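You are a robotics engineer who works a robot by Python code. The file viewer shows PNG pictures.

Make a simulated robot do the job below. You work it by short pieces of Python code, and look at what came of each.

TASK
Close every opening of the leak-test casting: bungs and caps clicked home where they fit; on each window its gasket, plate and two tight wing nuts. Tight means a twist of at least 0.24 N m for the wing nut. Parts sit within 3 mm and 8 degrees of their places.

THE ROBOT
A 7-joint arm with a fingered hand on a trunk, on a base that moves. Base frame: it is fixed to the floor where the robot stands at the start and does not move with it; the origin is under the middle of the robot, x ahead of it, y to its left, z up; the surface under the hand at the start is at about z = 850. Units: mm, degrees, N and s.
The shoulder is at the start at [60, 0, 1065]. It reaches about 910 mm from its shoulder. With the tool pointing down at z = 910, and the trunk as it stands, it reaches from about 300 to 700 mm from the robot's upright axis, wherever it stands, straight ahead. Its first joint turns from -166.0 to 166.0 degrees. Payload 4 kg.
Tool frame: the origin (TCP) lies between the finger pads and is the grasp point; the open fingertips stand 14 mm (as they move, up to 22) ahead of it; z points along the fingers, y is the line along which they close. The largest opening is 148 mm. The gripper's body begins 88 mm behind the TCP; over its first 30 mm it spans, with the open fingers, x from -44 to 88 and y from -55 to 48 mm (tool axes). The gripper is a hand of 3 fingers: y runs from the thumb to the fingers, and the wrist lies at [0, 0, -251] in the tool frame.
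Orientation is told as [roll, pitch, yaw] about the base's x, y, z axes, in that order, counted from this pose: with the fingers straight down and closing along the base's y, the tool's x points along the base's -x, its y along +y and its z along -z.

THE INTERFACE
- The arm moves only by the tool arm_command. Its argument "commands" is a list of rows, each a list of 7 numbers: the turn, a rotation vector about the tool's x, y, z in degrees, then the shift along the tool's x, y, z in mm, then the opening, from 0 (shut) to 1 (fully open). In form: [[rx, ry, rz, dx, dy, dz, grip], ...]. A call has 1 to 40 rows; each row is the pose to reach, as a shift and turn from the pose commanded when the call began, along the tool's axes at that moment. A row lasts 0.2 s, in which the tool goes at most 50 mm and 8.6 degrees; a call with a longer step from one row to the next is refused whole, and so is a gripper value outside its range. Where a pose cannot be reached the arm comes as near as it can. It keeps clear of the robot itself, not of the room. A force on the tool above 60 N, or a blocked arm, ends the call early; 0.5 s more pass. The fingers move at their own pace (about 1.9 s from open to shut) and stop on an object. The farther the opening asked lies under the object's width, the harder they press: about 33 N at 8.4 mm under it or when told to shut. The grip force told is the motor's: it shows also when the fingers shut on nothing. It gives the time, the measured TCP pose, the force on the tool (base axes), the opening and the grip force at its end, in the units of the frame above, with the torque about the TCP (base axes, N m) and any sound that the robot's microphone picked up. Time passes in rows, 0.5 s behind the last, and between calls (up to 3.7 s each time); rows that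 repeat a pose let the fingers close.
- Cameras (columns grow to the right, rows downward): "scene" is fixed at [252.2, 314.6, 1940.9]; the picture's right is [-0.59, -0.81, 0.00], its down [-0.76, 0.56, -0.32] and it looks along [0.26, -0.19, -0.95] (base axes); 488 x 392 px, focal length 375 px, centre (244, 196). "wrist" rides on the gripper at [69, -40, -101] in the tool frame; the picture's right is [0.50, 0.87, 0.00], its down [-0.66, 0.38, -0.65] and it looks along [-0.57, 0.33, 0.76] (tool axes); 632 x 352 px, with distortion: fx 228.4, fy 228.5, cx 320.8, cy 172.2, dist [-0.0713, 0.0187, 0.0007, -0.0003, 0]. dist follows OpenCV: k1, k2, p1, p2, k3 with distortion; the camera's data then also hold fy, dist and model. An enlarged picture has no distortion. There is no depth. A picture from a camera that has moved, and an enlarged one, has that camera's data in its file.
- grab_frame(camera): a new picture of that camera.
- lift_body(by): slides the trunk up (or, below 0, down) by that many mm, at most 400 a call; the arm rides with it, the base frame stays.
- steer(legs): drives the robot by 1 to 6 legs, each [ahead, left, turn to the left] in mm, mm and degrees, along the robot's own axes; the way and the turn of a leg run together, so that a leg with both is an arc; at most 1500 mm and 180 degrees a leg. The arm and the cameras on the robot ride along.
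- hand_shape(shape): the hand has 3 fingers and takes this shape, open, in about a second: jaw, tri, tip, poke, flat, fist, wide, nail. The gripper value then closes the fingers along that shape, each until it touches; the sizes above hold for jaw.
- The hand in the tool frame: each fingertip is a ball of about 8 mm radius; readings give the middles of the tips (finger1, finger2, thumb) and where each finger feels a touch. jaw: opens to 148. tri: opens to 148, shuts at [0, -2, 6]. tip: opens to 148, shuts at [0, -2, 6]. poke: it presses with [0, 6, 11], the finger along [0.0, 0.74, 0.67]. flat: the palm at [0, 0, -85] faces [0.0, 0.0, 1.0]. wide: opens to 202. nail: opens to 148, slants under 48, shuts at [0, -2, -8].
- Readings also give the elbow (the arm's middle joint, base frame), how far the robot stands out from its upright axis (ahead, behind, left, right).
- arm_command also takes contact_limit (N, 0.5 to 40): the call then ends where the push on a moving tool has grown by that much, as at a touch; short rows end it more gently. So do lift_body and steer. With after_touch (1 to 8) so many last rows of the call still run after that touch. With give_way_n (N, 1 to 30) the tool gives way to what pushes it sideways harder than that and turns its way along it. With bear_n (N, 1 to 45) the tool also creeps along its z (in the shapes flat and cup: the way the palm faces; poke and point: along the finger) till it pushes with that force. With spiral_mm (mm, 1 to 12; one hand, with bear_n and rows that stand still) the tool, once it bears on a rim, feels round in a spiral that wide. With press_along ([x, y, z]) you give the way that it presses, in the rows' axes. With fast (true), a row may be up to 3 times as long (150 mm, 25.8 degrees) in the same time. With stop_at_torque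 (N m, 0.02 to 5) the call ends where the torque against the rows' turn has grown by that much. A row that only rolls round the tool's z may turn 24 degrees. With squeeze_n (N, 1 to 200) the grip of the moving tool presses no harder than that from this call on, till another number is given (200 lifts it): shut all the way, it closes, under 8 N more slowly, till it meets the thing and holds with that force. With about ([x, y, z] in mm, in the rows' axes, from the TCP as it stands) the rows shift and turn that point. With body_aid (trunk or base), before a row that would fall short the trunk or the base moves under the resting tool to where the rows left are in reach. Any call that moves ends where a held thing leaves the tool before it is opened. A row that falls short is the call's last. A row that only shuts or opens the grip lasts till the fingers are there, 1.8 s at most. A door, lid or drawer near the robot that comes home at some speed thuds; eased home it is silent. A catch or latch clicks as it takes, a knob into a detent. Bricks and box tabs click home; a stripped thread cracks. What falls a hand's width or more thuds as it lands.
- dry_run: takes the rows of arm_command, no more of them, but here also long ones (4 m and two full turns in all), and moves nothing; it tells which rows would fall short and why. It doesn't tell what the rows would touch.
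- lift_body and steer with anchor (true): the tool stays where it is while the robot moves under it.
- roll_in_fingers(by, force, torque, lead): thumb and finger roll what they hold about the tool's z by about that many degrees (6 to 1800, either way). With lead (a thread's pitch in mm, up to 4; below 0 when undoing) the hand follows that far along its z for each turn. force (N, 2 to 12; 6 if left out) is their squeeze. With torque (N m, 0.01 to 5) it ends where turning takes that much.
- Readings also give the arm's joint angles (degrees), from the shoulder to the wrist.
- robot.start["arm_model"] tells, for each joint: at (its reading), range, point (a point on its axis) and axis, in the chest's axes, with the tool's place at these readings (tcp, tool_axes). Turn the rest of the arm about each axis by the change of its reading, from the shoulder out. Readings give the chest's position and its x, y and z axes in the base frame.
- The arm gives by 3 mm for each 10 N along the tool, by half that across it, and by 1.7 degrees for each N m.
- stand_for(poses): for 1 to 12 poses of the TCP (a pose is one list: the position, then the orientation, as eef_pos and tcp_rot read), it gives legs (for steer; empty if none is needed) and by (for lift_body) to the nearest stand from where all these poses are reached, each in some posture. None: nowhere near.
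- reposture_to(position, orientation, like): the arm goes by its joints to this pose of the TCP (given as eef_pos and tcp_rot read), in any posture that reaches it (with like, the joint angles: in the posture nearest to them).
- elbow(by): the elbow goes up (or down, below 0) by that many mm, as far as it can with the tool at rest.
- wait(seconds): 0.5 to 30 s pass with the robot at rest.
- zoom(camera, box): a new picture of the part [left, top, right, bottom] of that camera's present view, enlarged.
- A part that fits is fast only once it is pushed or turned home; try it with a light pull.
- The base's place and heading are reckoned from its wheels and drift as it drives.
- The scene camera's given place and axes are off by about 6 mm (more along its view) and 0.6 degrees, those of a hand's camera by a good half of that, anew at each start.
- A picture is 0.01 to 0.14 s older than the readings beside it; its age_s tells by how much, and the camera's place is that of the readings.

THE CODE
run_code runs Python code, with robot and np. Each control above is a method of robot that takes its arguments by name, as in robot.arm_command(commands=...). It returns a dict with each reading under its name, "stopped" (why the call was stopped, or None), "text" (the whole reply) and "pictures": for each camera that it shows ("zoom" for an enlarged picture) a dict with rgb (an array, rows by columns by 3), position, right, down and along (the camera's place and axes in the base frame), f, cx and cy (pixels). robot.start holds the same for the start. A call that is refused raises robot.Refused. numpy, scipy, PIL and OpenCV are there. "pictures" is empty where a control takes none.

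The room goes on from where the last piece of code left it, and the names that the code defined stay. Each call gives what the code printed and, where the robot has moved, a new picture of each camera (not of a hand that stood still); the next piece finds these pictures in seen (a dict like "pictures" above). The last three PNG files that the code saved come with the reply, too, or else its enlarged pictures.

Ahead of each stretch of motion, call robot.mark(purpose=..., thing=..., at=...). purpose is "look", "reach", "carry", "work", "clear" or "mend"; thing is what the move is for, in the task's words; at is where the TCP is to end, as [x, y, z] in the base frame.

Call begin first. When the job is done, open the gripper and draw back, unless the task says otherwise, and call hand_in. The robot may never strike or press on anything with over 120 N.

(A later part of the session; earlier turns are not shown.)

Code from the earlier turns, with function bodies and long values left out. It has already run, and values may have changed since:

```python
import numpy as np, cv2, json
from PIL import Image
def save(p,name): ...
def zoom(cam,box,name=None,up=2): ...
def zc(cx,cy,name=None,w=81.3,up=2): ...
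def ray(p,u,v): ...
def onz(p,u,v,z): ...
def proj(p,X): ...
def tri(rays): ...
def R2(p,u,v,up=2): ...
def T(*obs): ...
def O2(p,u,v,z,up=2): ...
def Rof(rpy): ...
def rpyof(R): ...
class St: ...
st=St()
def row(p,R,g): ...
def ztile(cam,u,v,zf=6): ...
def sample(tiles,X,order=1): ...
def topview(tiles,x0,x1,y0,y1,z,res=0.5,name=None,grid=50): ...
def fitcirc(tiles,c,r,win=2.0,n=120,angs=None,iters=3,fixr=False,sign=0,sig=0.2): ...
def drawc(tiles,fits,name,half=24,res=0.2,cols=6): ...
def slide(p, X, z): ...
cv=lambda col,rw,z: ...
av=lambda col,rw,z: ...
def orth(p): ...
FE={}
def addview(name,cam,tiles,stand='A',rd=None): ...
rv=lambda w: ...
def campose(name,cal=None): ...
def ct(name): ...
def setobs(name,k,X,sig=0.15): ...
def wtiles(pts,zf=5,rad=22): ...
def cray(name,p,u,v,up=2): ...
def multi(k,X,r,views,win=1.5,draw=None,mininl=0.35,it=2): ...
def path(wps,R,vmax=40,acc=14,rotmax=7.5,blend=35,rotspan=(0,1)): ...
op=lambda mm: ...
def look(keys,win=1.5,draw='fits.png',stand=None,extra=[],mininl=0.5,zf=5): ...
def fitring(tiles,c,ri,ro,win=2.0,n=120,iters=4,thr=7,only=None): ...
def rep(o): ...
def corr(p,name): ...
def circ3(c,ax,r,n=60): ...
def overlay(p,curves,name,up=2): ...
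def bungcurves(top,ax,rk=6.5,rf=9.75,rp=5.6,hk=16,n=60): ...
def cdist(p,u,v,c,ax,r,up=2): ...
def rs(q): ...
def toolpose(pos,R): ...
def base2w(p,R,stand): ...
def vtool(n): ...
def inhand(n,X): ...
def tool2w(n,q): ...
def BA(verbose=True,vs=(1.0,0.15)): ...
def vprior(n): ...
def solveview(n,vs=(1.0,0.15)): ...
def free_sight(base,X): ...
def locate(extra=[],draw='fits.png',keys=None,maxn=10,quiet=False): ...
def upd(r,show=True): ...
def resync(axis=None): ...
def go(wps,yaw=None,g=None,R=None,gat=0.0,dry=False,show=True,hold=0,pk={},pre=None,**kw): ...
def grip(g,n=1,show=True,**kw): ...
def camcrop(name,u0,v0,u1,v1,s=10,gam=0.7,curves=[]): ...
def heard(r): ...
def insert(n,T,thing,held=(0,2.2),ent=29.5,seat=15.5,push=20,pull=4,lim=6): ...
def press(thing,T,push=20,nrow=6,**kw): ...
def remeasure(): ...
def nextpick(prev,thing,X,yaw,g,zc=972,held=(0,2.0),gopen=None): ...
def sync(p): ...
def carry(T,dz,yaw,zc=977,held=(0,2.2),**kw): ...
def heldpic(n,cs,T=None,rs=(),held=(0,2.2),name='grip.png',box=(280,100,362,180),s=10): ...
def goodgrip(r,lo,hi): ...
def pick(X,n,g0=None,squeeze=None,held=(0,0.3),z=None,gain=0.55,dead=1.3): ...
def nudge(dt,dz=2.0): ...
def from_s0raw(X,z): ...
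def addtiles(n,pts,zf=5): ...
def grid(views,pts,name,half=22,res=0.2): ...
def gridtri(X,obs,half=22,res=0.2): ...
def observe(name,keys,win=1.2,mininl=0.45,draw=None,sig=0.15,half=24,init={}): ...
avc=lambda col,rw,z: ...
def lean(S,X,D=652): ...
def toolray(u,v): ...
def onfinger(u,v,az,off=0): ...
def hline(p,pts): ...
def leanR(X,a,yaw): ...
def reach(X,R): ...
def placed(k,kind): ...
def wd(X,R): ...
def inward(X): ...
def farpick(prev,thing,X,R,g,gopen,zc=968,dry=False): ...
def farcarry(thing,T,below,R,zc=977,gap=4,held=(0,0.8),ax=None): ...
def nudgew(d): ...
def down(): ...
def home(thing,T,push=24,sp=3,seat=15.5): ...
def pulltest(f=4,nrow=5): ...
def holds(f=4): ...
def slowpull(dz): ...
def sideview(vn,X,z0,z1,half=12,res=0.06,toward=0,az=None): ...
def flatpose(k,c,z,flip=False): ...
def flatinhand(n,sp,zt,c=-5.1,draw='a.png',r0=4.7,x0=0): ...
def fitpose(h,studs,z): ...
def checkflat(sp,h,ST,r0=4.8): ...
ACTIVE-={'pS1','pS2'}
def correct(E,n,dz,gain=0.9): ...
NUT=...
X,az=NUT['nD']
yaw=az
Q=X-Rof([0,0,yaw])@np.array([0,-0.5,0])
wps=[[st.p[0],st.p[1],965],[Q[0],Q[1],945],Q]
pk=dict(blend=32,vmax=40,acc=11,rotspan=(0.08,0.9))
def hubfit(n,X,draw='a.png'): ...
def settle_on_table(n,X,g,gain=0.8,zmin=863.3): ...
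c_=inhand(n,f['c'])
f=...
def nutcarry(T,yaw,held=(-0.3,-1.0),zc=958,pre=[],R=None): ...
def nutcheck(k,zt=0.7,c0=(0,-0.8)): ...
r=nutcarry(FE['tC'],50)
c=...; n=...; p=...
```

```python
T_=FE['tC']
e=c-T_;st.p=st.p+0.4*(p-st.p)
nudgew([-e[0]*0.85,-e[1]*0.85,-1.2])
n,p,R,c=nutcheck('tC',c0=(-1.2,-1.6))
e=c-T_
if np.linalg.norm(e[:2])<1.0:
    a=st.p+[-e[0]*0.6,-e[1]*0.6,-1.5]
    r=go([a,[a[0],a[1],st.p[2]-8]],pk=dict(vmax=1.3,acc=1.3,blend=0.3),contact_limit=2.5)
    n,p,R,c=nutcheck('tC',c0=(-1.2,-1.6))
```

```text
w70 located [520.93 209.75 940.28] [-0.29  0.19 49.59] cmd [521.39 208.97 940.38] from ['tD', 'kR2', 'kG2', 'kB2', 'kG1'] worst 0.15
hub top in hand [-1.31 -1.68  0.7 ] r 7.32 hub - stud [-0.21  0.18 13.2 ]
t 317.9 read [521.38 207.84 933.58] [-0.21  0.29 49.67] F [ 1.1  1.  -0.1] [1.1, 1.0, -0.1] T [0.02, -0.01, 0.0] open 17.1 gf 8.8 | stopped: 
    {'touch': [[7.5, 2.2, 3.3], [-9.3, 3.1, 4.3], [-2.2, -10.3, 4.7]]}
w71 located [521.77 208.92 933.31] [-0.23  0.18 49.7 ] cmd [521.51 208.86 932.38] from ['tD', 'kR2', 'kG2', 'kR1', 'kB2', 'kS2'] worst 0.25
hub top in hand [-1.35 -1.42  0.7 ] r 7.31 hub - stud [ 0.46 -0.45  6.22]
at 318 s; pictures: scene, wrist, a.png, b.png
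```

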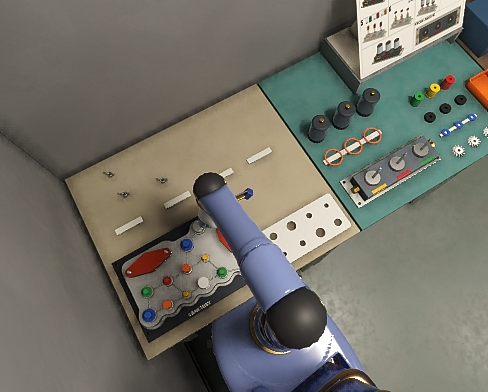

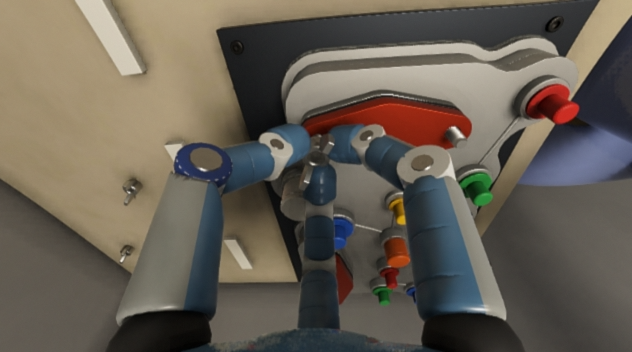

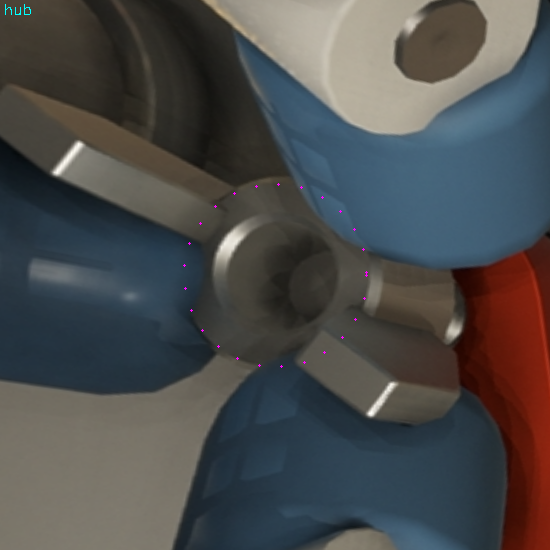

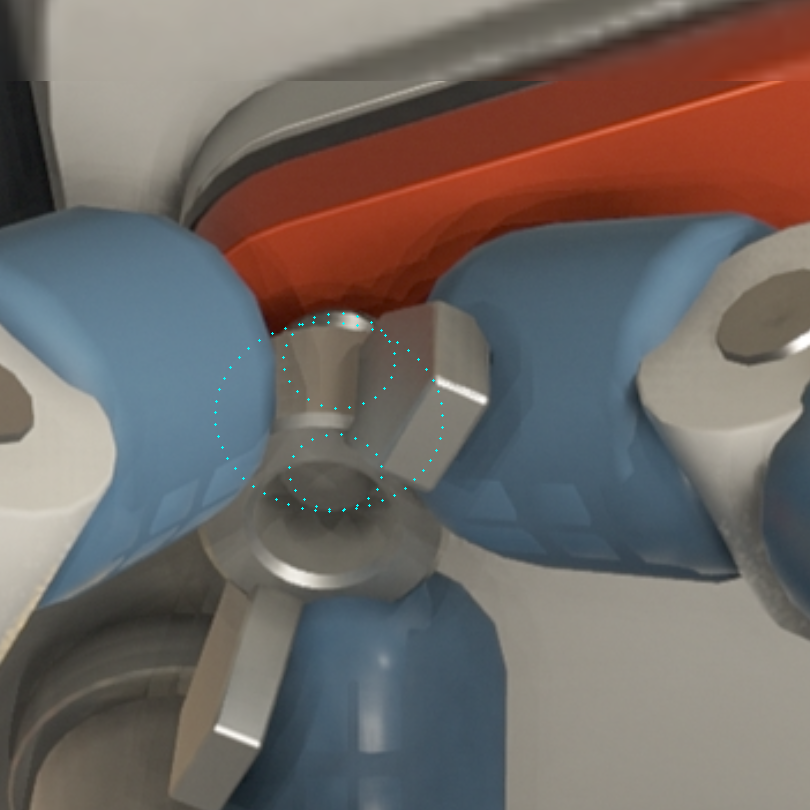

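```python
r=go([st.p+[0,0.2,-8.5]],pk=dict(vmax=1.3,acc=1.3),contact_limit=2.8)
n,p,R,c=nutcheck('tC',c0=(-1.2,-1.4))
```

```text
t 319.2 read [521.28 209.24 930.68] [-0.21  0.19 49.67] F [-0.4  1.4  0.8] [-0.4, 1.4, 0.8] T [0.01, 0.02, -0.04] open 16.3 gf 8.8 | stopped: stopped in row 4: the force on the tool changed by as much as was asked; the commanded pose now lies on the ro
    {'touch': [[6.5, 2.2, 4.0], [-8.9, 2.1, 5.0], [-2.2, -9.4, 4.7]]}
w72 located [521.87 209.26 929.88] [-0.25  0.14 49.68] cmd [521.51 209.06 930.48] from ['tD', 'kR2', 'kR1', 'kG2', 'kB2'] worst 0.17
hub top in hand [-1.47 -0.96  0.7 ] r 7.3 hub - stud [0.28 0.27 2.8 ]
at 319 s; pictures: scene, wrist, a.png, b.png
```

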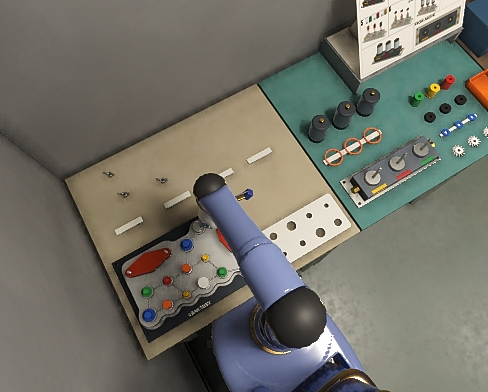

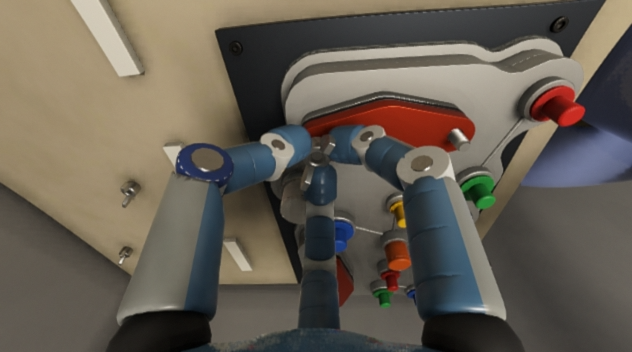

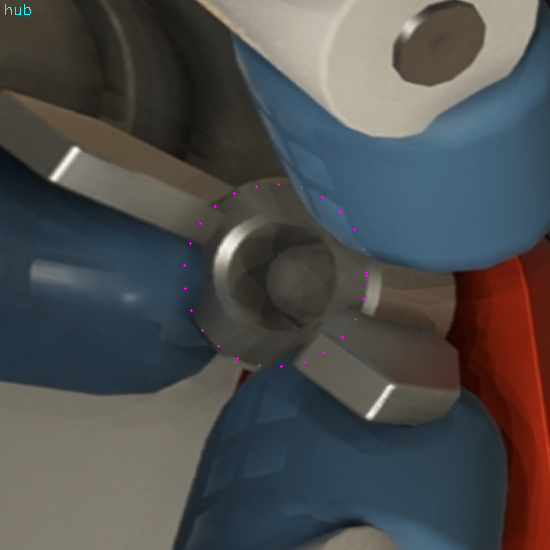

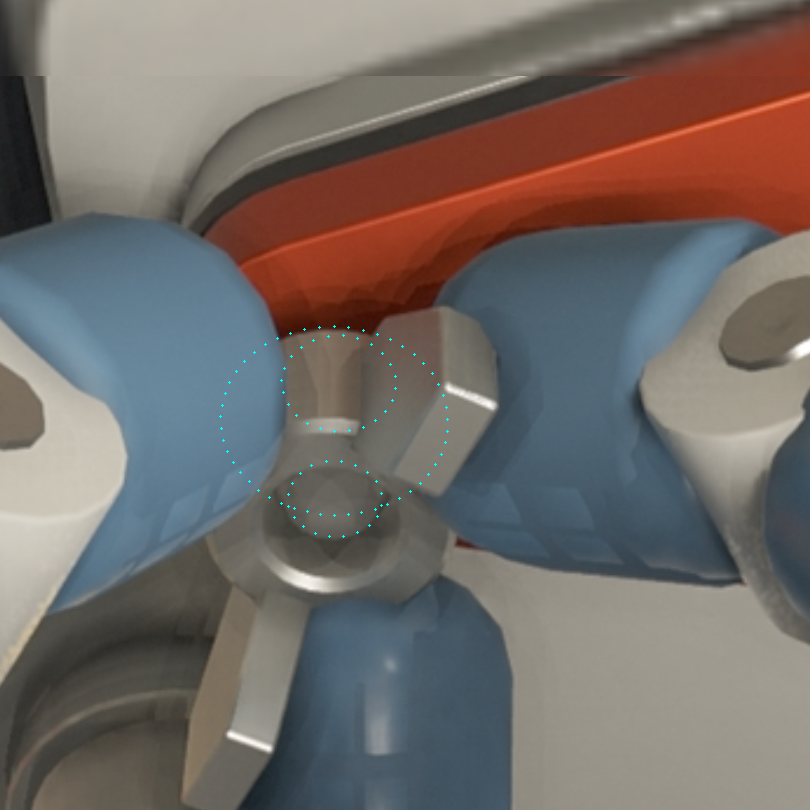

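```python
def hubz(n,T,draw='a.png'):
    """height of the hub's top, from where its ring's ray meets the stud's axis"""
    tl=ct(n);o=tl[0]['position'];best=None
    for z in np.arange(923.5,931.6,1.0):
        f=fitring(tl,[T[0],T[1],z],4.8,7.35,win=1.0,thr=3,iters=3)
        if f and abs(f['r']-7.35)<0.4 and abs(f['ri']-4.85)<0.5 and(best is None or f['inl']>best['inl']): best=f
    if best is None: return None
    d=best['c']-o;t=((T-o)[:2]@d[:2])/(d[:2]@d[:2]);X=o+t*d
    if draw: drawc(tl,{'hub':best},draw,half=24,res=0.08,cols=1)
    print('hub top z %.2f, side off %.2f, fit %.2f'%(X[2],np.linalg.norm((X-T)[:2]),best['inl']));return X[2]
def roll(total,step,g,**kw):
    N=int(np.ceil(abs(total)/step));angs=np.linspace(0,total,N+1)[1:]
    rows=[[0,0,float(a),0,0,0,float(g)] for a in angs]
    r=robot.arm_command(commands=rows,**kw);st.g=g;upd(r)
    if r['stopped']:
        y=rpyof(st.mR)[2];y0=rpyof(st.R)[2];done=((y0-y)*np.sign(total))%360
        if done>abs(total)+25: done-=360
        st.R=st.R@rv(np.array([0,0,done*np.sign(total)]));print('turned',round(done,1))
    else: st.R=st.R@rv(np.array([0,0,float(total)]))
    if 'bear_n' in kw: resync()
    return r
hubz(n,T_)
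robot.mark(purpose='work',thing='wing nut',at=[float(T_[0]),float(T_[1]),926])
d=(T_-p)*0.7;d[2]=-0.3;st.p=st.p+0.4*(p-st.p);nudgew(d)
r=roll(300,20,st.g,bear_n=2.5,stop_at_torque=0.15)
print(r['joint angles'])
n,p,R=locate(extra=[T_+[0,0,2]],draw=None,keys=ACTIVE-{'kY2','tC'});hubz(n,T_);print('stud in hand',inhand(n,T_))
Image.fromarray(camcrop(n,280,100,370,190,s=9)).save('b.png')
```

```text
hub top z 929.60, side off 0.21, fit 0.43
t 323.1 read [522.48 207.24 928.78] [ -0.31   0.21 109.57] F [ 0.5 -0.1  2.7] [0.5, -0.1, 2.7] T [0.0, -0.05, 0.05] open 16.5 gf 8.8 | stopped: 
    {'touch': [[6.0, 2.8, 4.9], [-8.7, 3.1, 3.4], [-0.4, -9.3, 4.3]]}
[25.9, -3.9, 20.7, 122.4, 1.4, 60.9, 154.2]
w73 located [522.35 208.26 927.83] [ -0.24   0.2  109.62] cmd [522.64 209.29 928.1 ] from ['tD', 'h4', 'h3', 'kG2', 'kS2'] worst 0.21
hub top z 928.52, side off 0.03, fit 0.50
stud in hand [-0.84 -1.27  1.45]
at 323 s; pictures: scene, wrist, a.png, b.png
```

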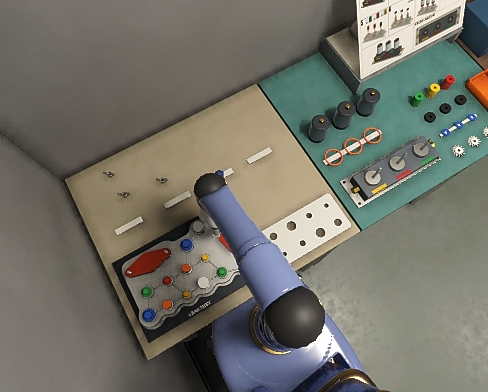

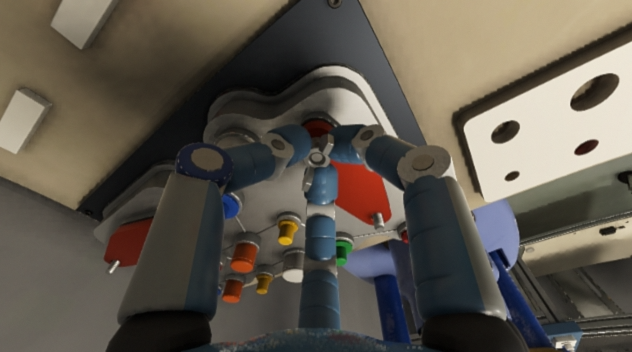

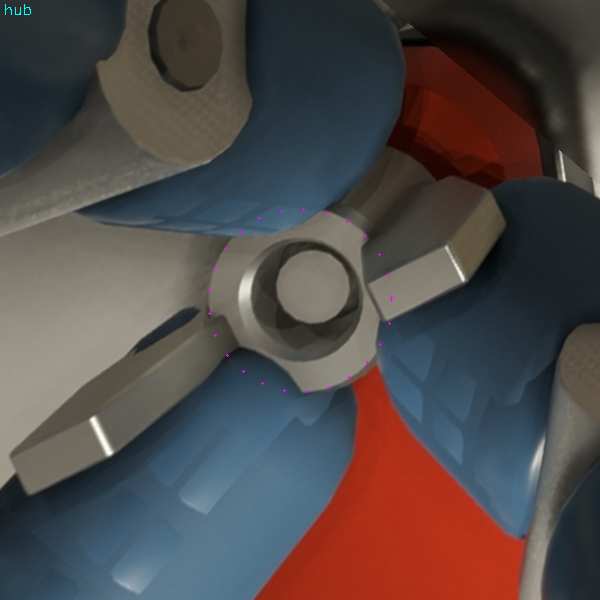

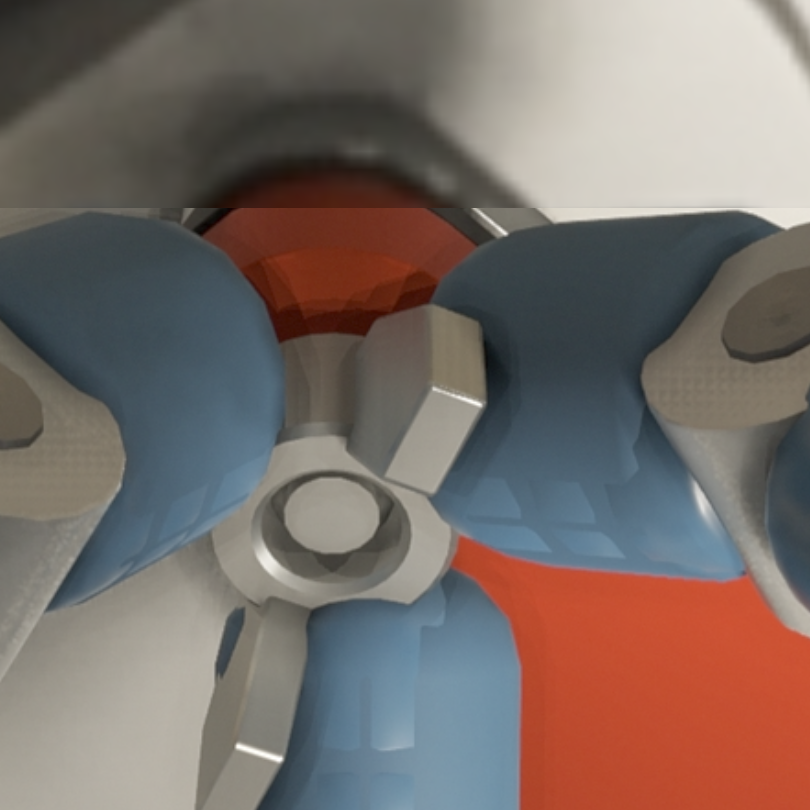

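```python
GN=op(8)
def back(total,g=op(42),d=(0,0,0)):
    N=int(np.ceil(abs(total)/23.5));angs=np.linspace(0,-total,N+1)[1:]
    dt=[float(v) for v in st.R.T@np.array(d,float)]
    rows=[[0,0,0,0,0,0,float(g)]]+([[0,0,0,*dt,float(g)]] if np.any(d) else [])+[[0,0,float(a),*dt,float(g)] for a in angs]
    r=robot.arm_command(commands=rows);st.g=g;st.p=st.p+np.array(d,float);st.R=st.R@rv(np.array([0,0,-float(total)]));upd(r,False)
    if r['stopped']: print('BACK STOPPED',r['stopped'])
    return r
def stroke(total,step,tq=0.15,squeeze=None,g=None):
    g=GN if g is None else g
    N=int(np.ceil(abs(total)/step));angs=np.linspace(0,total,N+1)[1:]
    rows=[[0,0,0,0,0,0,float(g)]]+[[0,0,float(a),0,0,0,float(g)] for a in angs]
    kw={} if squeeze is None else dict(squeeze_n=squeeze)
    r=robot.arm_command(commands=rows,stop_at_torque=tq,**kw);st.g=g;upd(r)
    if r['stopped']:
        y=rpyof(st.mR)[2];y0=rpyof(st.R)[2];done=(y0-y)%360
        if done>total+25: done-=360
        st.R=st.R@rv(np.array([0,0,done]));print('turned',round(done,1))
    else: st.R=st.R@rv(np.array([0,0,float(total)]))
    return r
def nutlook(k,pic=True):
    T=FE[k];n,p,R=locate(extra=[T+[0,0,2]],draw=None,keys=ACTIVE-{'kY2',k});z=hubz(n,T,draw='a.png' if pic else None);print('stud in hand',inhand(n,T));return n,p,R,z
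r=back(300,d=(0.5,0.5,0.4))
n,p,R,z=nutlook('tC');Image.fromarray(camcrop(n,260,90,390,200,s=6)).save('b.png')
r=stroke(300,20)
n,p,R,z=nutlook('tC')
```

```text
w74 located [524.06 209.28 928.01] [-0.41 -0.12 50.04] cmd [523.14 209.79 928.5 ] from ['kR2', 'kB2', 'kS2'] worst 0.18
hub top z 928.55, side off 0.25, fit 0.66
stud in hand [0.36 0.75 1.62]
t 331.9 read [523.19 210.14 926.08] [ -0.01   0.01 109.37] F [-1.4  2.1 -1.1] [-1.4, 2.1, -1.1] T [0.02, 0.03, 0.03] open 21.3 gf 8.6 | stopped: 
    {'touch': [[8.7, 3.3, 3.3], [-7.1, 4.1, 3.0], [4.8, -10.7, 4.4]]}
w75 located [523.13 210.64 926.11] [  0.07   0.02 109.47] cmd [523.14 209.79 928.5 ] from ['tD', 'h4', 'h3', 'kG2'] worst 0.11
hub top z 927.16, side off 0.02, fit 0.60
stud in hand [ 1.14  0.25 -0.27]
at 332 s; pictures: scene, wrist, b.png, a.png
```

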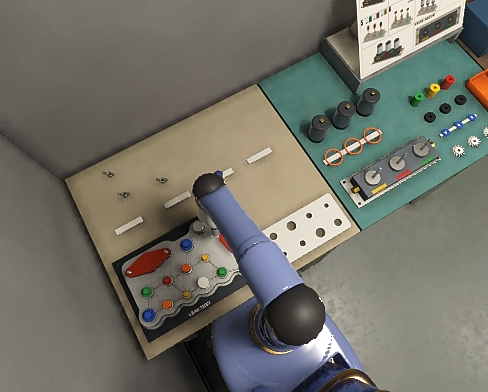

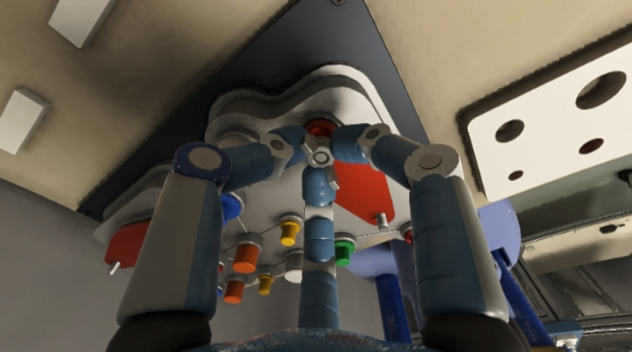

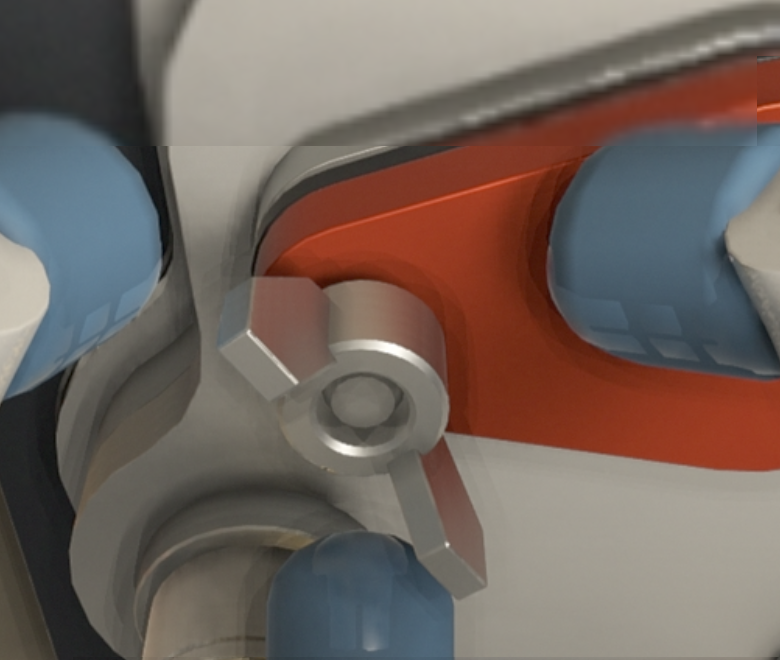

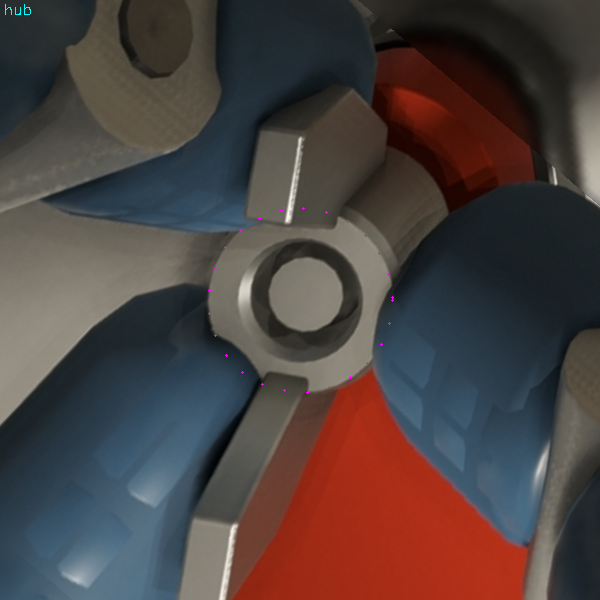

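```python
r=back(300,d=(0,-0.3,0.5))
r=stroke(300,20)
n,p,R,z=nutlook('tC')
Image.fromarray(sideview(n,T_,905,940,half=20,toward=7.5,res=0.06)).save('side.png')
```

```text
t 340.6 read [524.38 207.74 927.88] [ -0.01   0.21 109.77] F [-0.6  1.4  0.2] [-0.6, 1.4, 0.2] T [-0.01, 0.0, 0.05] open 14.8 gf 6.8 | stopped: 
    {'touch': [[6.7, 5.7, 4.5], [-8.2, 4.0, 5.2], [-0.6, -7.3, 5.7]]}
w76 located [523.95 208.21 927.01] [ -0.04   0.05 109.76] cmd [523.14 209.49 929.  ] from ['tD', 'h4', 'h3', 'kG2'] worst 0.12
hub top z 925.98, side off 0.12, fit 0.56
stud in hand [-1.43  0.21  0.62]
at 341 s; pictures: scene, wrist, a.png, side.png
```

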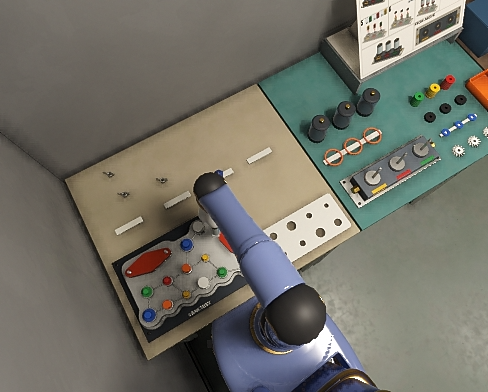

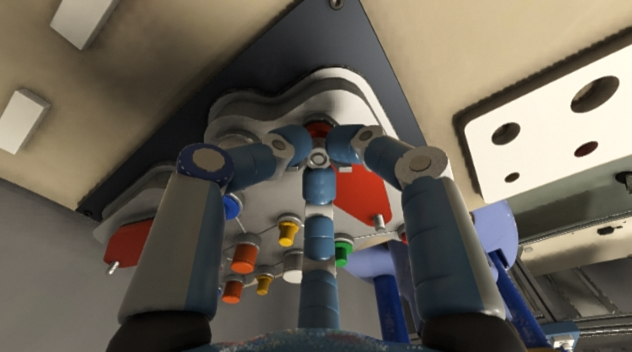

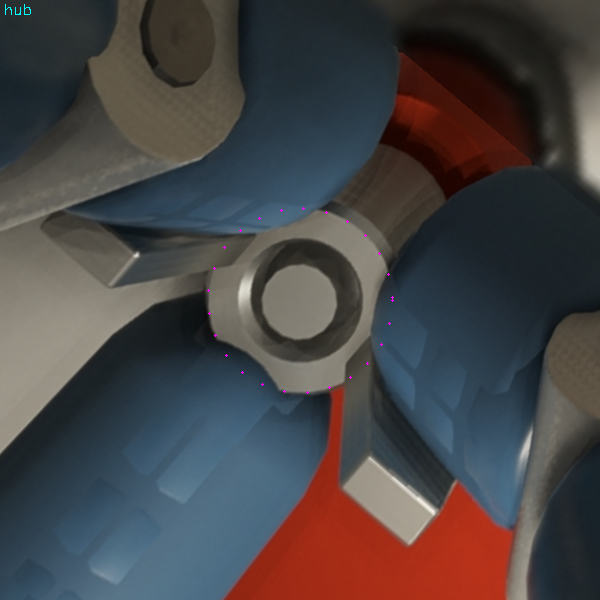

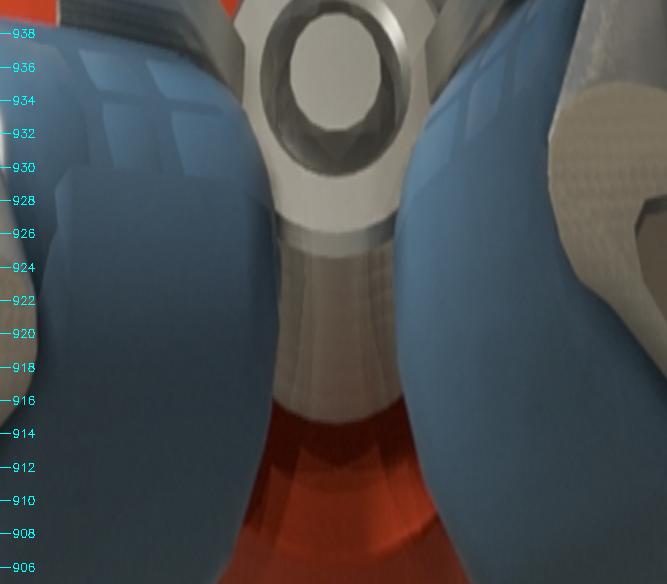

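```python
import inspect
print({k:np.round(v,1) for k,v in FE.items()}); print(ACTIVE)
from PIL import Image
a=robot.grab_frame(camera='wrist')['pictures']['wrist']['rgb'];Image.fromarray(a).resize((1264,704),Image.LANCZOS).save('a.png')
a=robot.grab_frame(camera='scene')['pictures']['scene']['rgb'];Image.fromarray(a).resize((976,784),Image.LANCZOS).save('b.png')
```

```text
{'B1': array([428.3, 500.6, 898.5]), 'G1': array([481.8, 473.1, 904.4]), 'R1': array([473.8, 413.6, 906.4]), 'Y1': array([413.2, 391.5, 904.4]), 'B2': array([526.3, 317.7, 902.4]), 'Y2': array([465.7, 295.8, 898.5]), 'G2': array([406. , 281.7, 900.3]), 'R2': array([376.8, 212.3, 900.4]), 'tA': array([551.2, 483.1, 926.4]), 'tB': array([540. , 373.6, 926.4]), 'tC': array([523.3, 209.5, 926.4]), 'tD': array([439.8, 218. , 926.4]), 'h1': array([329.1, -78.5, 866.2]), 'h2': array([335.4, -16.8, 866.2]), 'h3': array([401.4,  38.8, 866.2]), 'h4': array([407.7, 100.5, 866.2]), 'y1': array([388.9, -84.6, 867.8]), 'y2': array([348.1, 106.6, 867.8]), 'r1': array([395.2, -22.8, 867.8]), 'r2': array([341.7,  44.9, 867.8]), 'g1': array([504.2, -33.5, 866. ]), 'w1': array([529. ,  85.4, 872.1]), 'o1': array([459.6, 112.6, 872.3]), 'y1t': array([388.9, -84.6, 883.1]), 'y2t': array([347.9, 106.5, 883.3]), 'r1t': array([391.6, -23.7, 878.8]), 'r2t': array([337.6,  44.7, 879.3]), 'S1': array([420.7, 446. , 916.5]), 'S2': array([469.5, 353.6, 920.5]), 'L1': array([546.6, 263.3, 916.5]), 'L2': array([411.6, 337.3, 913.4]), 'g2': array([843.5, 179.2, 866.1]), 'b1': array([776.9, -73.2, 866.2]), 'b2': array([768.8, 113.6, 866.2]), 'w2': array([732.9,  24.9, 872.5]), 'o2': array([826. , 458.9, 872.3]), 'gL1': array([694.3, 488.1, 864.7]), 'gL2': array([675.2, 380.1, 864.7]), 'pL1': array([672.7, 312.8, 869.4]), 'pL2': array([665.8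, 203. , 869.4]), 'gS1': array([659.3, 157.4, 864.3]), 'gS2': array([651. ,  73.7, 864.3]), 'pS1': array([637.2,  11.1, 869.3]), 'pS2': array([627.1, -72.2, 869.3]), 'nA': array([862.8, 388.2, 864. ]), 'nB': array([778.7, 384.6, 864. ]), 'nC': array([749.5, 266.6, 864. ]), 'nD': array([701.6, -78.2, 864. ]), 'kY2': array([465.8, 296.5, 901.9]), 'kR1': array([473.6, 413.7, 909.2]), 'kR2': array([376.9, 212.6, 903.2]), 'kY1': array([413.2, 391.5, 907.5]), 'kG2': array([405.9, 281.8, 903.1]), 'kL2': array([411.4, 337.4, 917.4]), 'kS2': array([469.6, 353.6, 924.6]), 'kL1': array([546.6, 263.1, 919.7]), 'kB1': array([428.5, 500.8, 900.6]), 'kB2': array([526.3, 317.5, 905.3]), 'kG1': array([481.9, 473.1, 906.9])}
{'kY2', 'tA', 'tB', 'kR2', 'kR1', 'kL2', 'kS2', 'h3', 'kG2', 'tD', 'kB1', 'h4', 'tC', 'kG1', 'kB2'}
at 341 s; pictures: a.png, b.png
```

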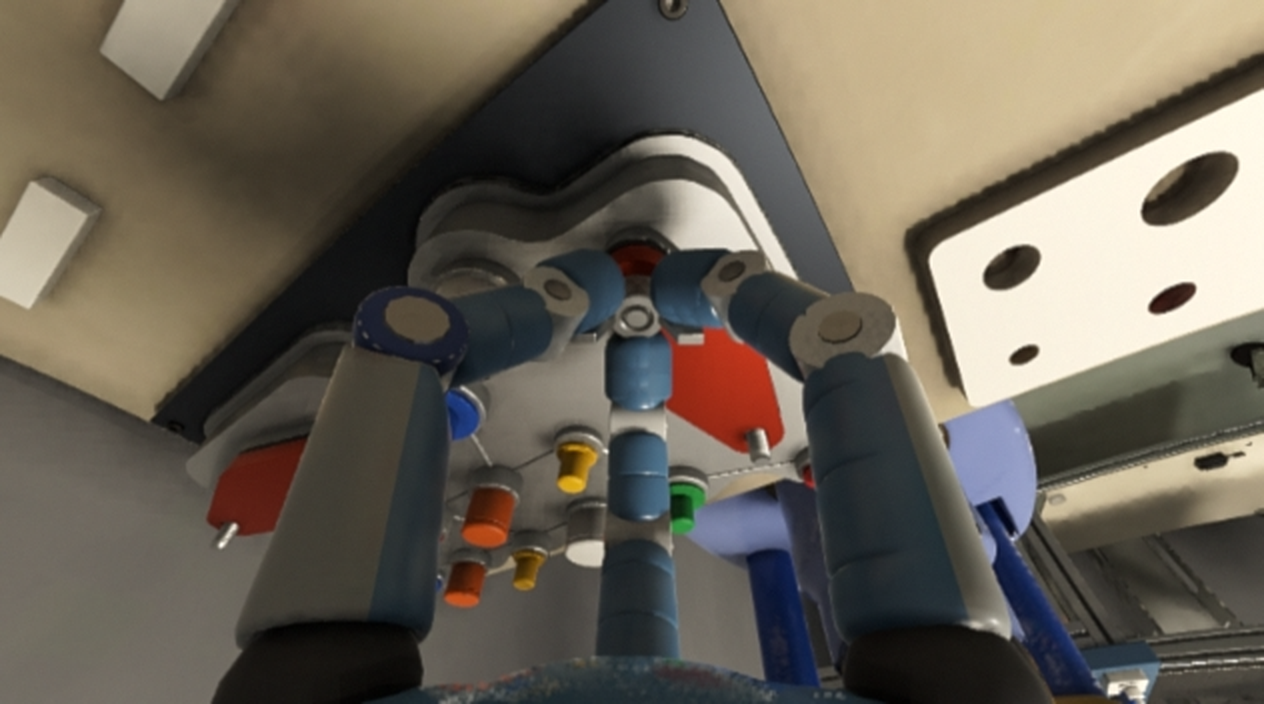

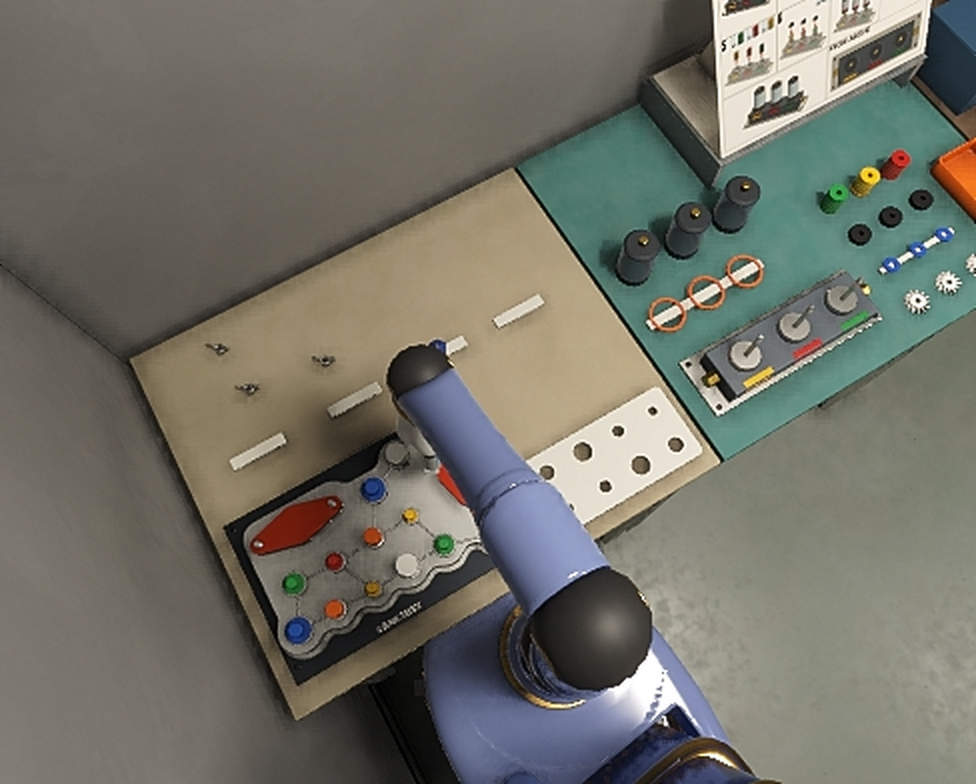

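```python
robot.mark(purpose='work',thing='wing nut',at=[523.3,209.5,927.5])
r=back(300)
print(r['eef_pos'],r['tcp_rot'],r['torque'],r['wrist_force'],r['joint angles'],r['stopped'])
if not r['stopped']:
    r=stroke(300,7.7,tq=0.13,squeeze=20,g=op(4))
    print(r['text'])
    n,p,R,z=nutlook('tC')
```

```text
[520.3, 204.7, 929.6] [0.0, 0.2, 50.0] [0.02, 0.01, -0.01] [-0.8, 0.8, -0.1] [1.7, -3.2, -2.4, 122.0, -0.3, 61.3, -144.1] None
t 354.5 read [522.08 207.24 927.48] [ -0.11   0.21 109.67] F [-1.3 -0.9  0. ] [-1.3, -0.9, 0.0] T [-0.02, 0.01, 0.03] open 13.7 gf 19.7 | stopped: 
    {'touch': [[7.2, 2.5, 4.1], [-10.6, 2.9, 5.4], [-0.6, -9.5, 5.2]]}
t: 354.5
eef_pos: [520.0, 204.4, 927.1]
tcp_rot: [-0.1, 0.2, 109.7]
wrist_force: [-1.3, -0.9, 0.0]
torque: [-0.02, 0.01, 0.03]
opening: 13.7
gripper_force: 19.7
shape: tip
fingertips: [[10.3, 4.0, 3.7], [-11.4, 6.0, 4.8], [0.2, -13.3, 5.1]]
touch: [[7.2, 2.5, 4.1], [-10.6, 2.9, 5.4], [-0.6, -9.5, 5.2]]
joint angles: [11.8, -3.5, 7.1, 122.5, 0.4, 60.7, 155.2]
elbow: [219.7, 231.5, 1302.3]
joints allow a turn about the tool's z of: [10.0, -320.0]
trunk travel left (down, up): [-400.0, 190.0]
robot x, y, heading: [146.1, 226.7, -0.1]
stands out: [462.0, 339.0, 328.0, 328.0]
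chest position: [144.5, 229.7, 963.9]
chest axes: [[1.0, -0.0038, 0.0], [0.0038, 1.0, 0.0], [0.0, 0.0, 1.0]]
w77 located [522.79 207.77 926.39] [ -0.15   0.11 109.75] cmd [523.14 209.49 929.  ] from ['tD', 'h4', 'h3', 'kG2'] worst 0.13
stud in hand [-1.45 -1.03  0.  ]
at 354 s; pictures: scene, wrist, 1055_zoom.png, 1056_zoom.png, 1057_zoom.png
```

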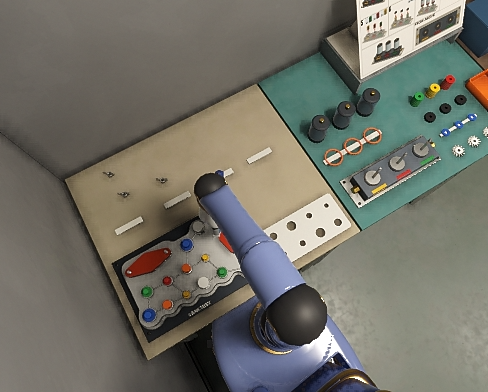

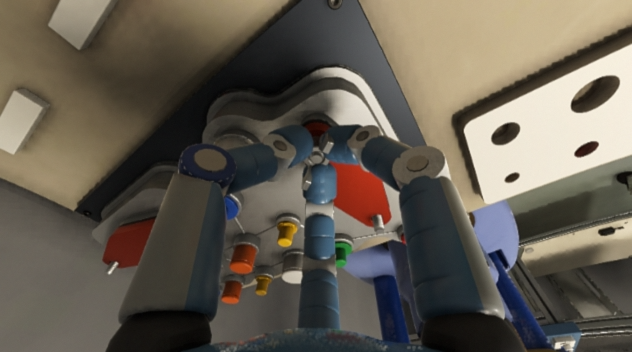

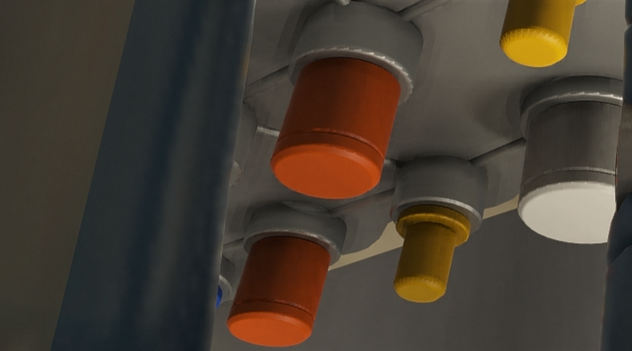

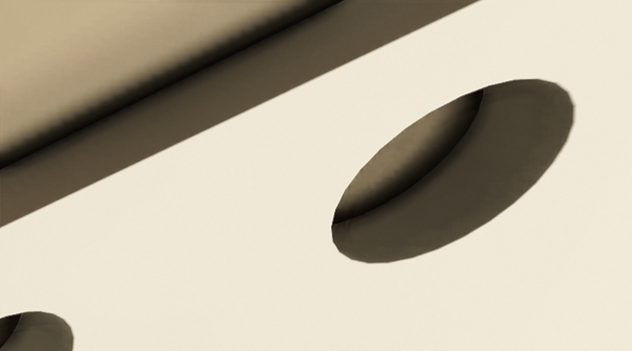

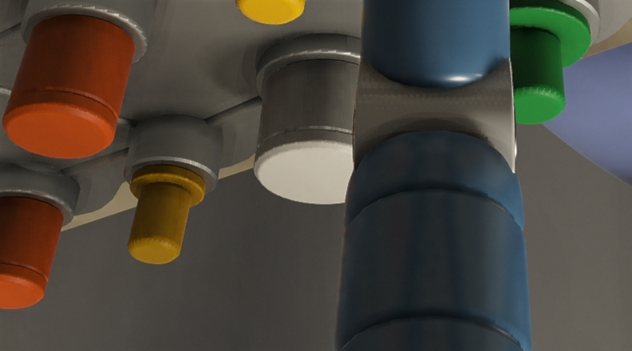

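```python
T=FE['tC']
im=camcrop(n,275,105,365,205,s=9,curves=[circ3(T-[0,0,1.2],[0,0,1],7.35,50),circ3(T,[0,0,1],3,20),circ3(T-[0,0,13.2],[0,0,1],7.6,50)]);Image.fromarray(im).save('b.png')
im=camcrop('w76',275,105,365,205,s=9,curves=[circ3(T-[0,0,0.2],[0,0,1],7.35,50),circ3(T,[0,0,1],3,20),circ3(T-[0,0,13.2],[0,0,1],7.6,50)]);Image.fromarray(im).save('a.png')
```

```text
at 354 s; pictures: b.png, a.png
```

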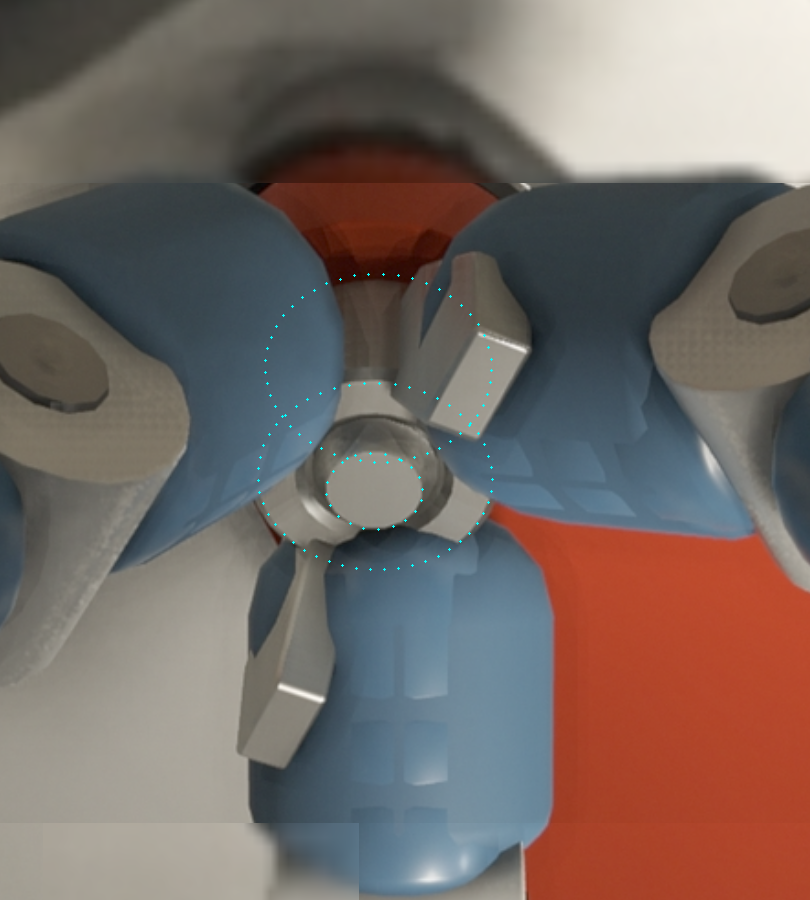

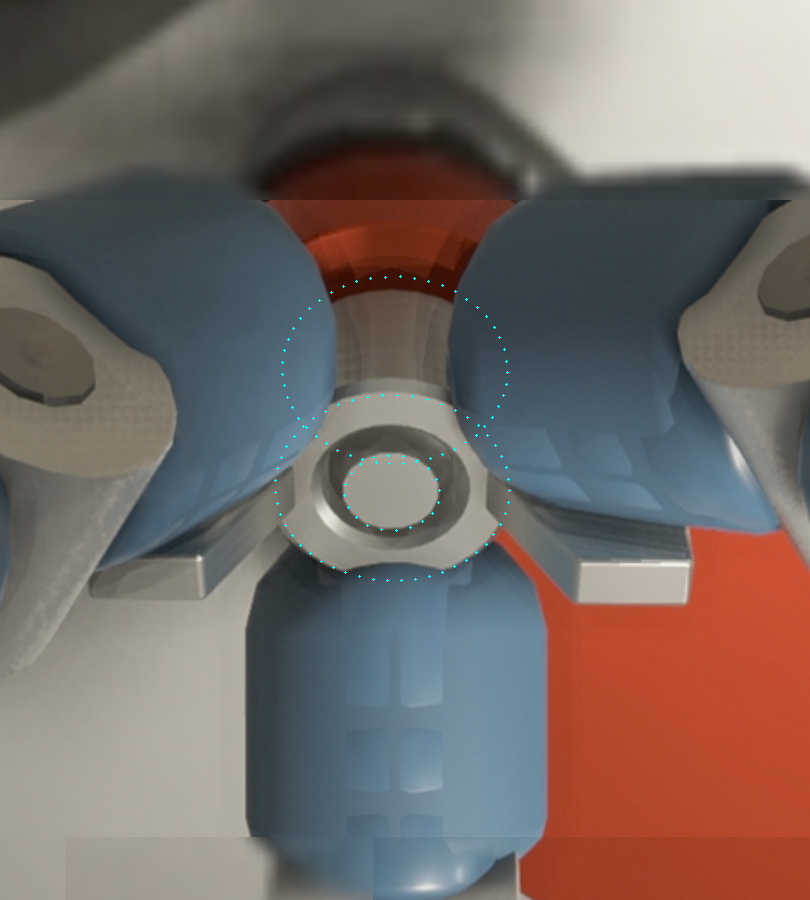

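```python
r=back(300)
print(r['eef_pos'],r['tcp_rot'],r['torque'],r['wrist_force'],r['joint angles'],r['stopped'])
if not r['stopped']:
    r=stroke(240,6.2,tq=0.15,squeeze=20,g=op(4))
    print(r['text'])
    n,p,R,z=nutlook('tC')
    im=camcrop(n,275,105,365,205,s=9,curves=[circ3(T-[0,0,1.2],[0,0,1],7.35,50),circ3(T,[0,0,1],3,20),circ3(T-[0,0,13.2],[0,0,1],7.6,50)]);Image.fromarray(im).save('b.png')
```

```text
[521.6, 206.6, 928.1] [0.1, 0.1, 50.1] [0.02, 0.03, 0.02] [0.0, 0.2, 0.0] [0.0, -3.3, -4.1, 122.1, -0.2, 61.3, -144.3] None
t 368.3 read [520.98 206.34 927.08] [  0.1    0.21 169.77] F [-3.2 -4.6 -0.1] [-3.2, -4.6, -0.1] T [-0.05, -0.04, 0.06] open 17.9 gf 20.3 | stopped: 
    {'touch': [[4.2, 3.9, 7.3], [-5.1, 2.6, 6.7], [0.3, -10.9, 5.2]]}
t: 368.3
eef_pos: [518.9, 203.5, 926.7]
tcp_rot: [0.1, 0.2, 169.8]
wrist_force: [-3.2, -4.6, -0.1]
torque: [-0.05, -0.04, 0.06]
opening: 17.9
gripper_force: 20.3
shape: tip
fingertips: [[6.7, 6.6, 2.8], [-8.4, 4.0, 5.3], [-0.1, -14.2, 2.9]]
touch: [[4.2, 3.9, 7.3], [-5.1, 2.6, 6.7], [0.3, -10.9, 5.2]]
joint angles: [8.3, -3.7, 3.8, 122.6, 0.1, 61.0, 95.4]
elbow: [220.0, 229.2, 1304.0]
joints allow a turn about the tool's z of: [70.0, -270.0]
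trunk travel left (down, up): [-400.0, 190.0]
robot x, y, heading: [146.1, 226.6, -0.1]
stands out: [475.0, 339.0, 328.0, 328.0]
chest position: [143.2, 230.9, 964.8]
chest axes: [[1.0, -0.0039, 0.0005], [0.0039, 1.0, 0.0004], [-0.0005, -0.0004, 1.0]]
w78 located [520.89 207.05 927.53] [  0.1    0.15 169.76] cmd [523.14 209.49 929.  ] from ['kB2', 'tD', 'kS2', 'kL2', 'h4'] worst 0.14
stud in hand [ 1.91 -2.82  1.15]
at 368 s; pictures: scene, wrist, b.png
```

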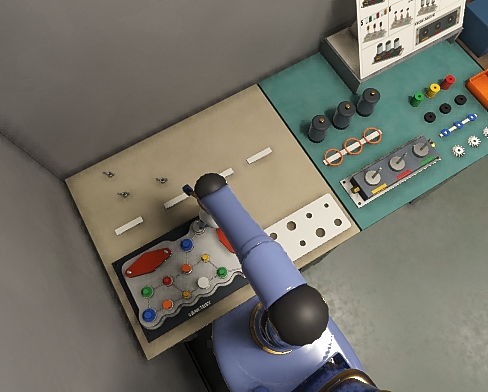

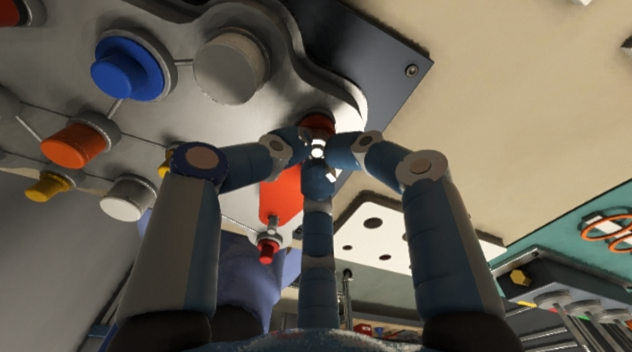

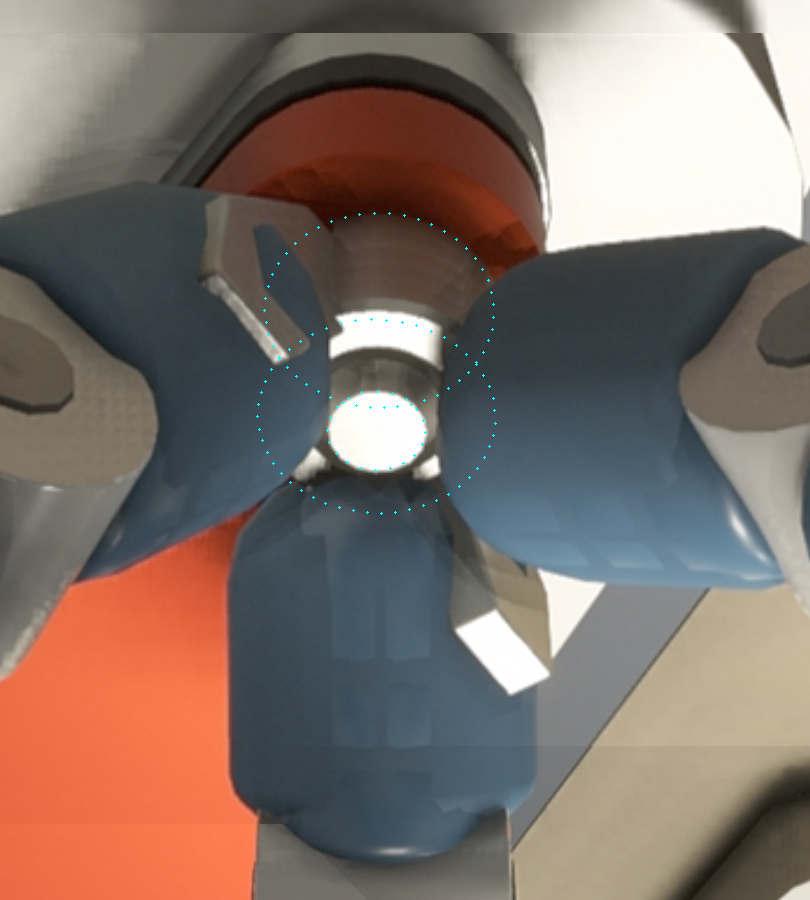

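```python
TT=[]
for i in range(3):
    r=robot.wait(seconds=0.5);TT.append(r['torque']);print(r['torque'],r['wrist_force'],r.get('mean force'),r['opening'],r['gripper_force'],r['fingertips'])
print(np.mean(TT,0), [k for k in r])
im=camcrop(n,297,112,337,162,s=20,gam=0.55,curves=[circ3(T-[0,0,2.2],[0,0,1],7.35,50),circ3(T,[0,0,1],3,20),circ3(T-[0,0,13.2],[0,0,1],7.6,50)]);Image.fromarray(im).save('b.png')
```

```text
[-0.04, -0.05, 0.03] [-4.4, -4.6, 1.3] [-4.68, -4.85, 1.3] 17.9 19.8 [[6.7, 6.6, 2.8], [-8.4, 4.0, 5.3], [-0.1, -14.2, 2.9]]
[-0.06, -0.04, 0.02] [-4.2, -5.4, 1.9] [-4.86, -4.68, 0.87] 17.3 20.3 [[8.7, 8.1, 3.1], [-9.0, 3.0, 4.7], [-0.1, -14.2, 2.9]]
[-0.09, -0.05, -0.04] [-4.2, -5.2, 2.2] [-5.26, -5.23, 1.48] 17.3 19.7 [[8.7, 8.1, 3.1], [-9.0, 3.0, 4.7], [-0.1, -14.2, 2.9]]
[-0.06 -0.05  0.  ] ['stopped', 'text', 't', 'eef_pos', 'tcp_rot', 'wrist_force', 'mean force', 'torque', 'opening', 'gripper_force', 'shape', 'fingertips', 'touch', 'joint angles', 'elbow', 'trunk travel left (down, up)', 'robot x, y, heading', 'stands out', 'chest position', 'chest axes', 'pictures']
at 370 s; pictures: scene, wrist, b.png
```

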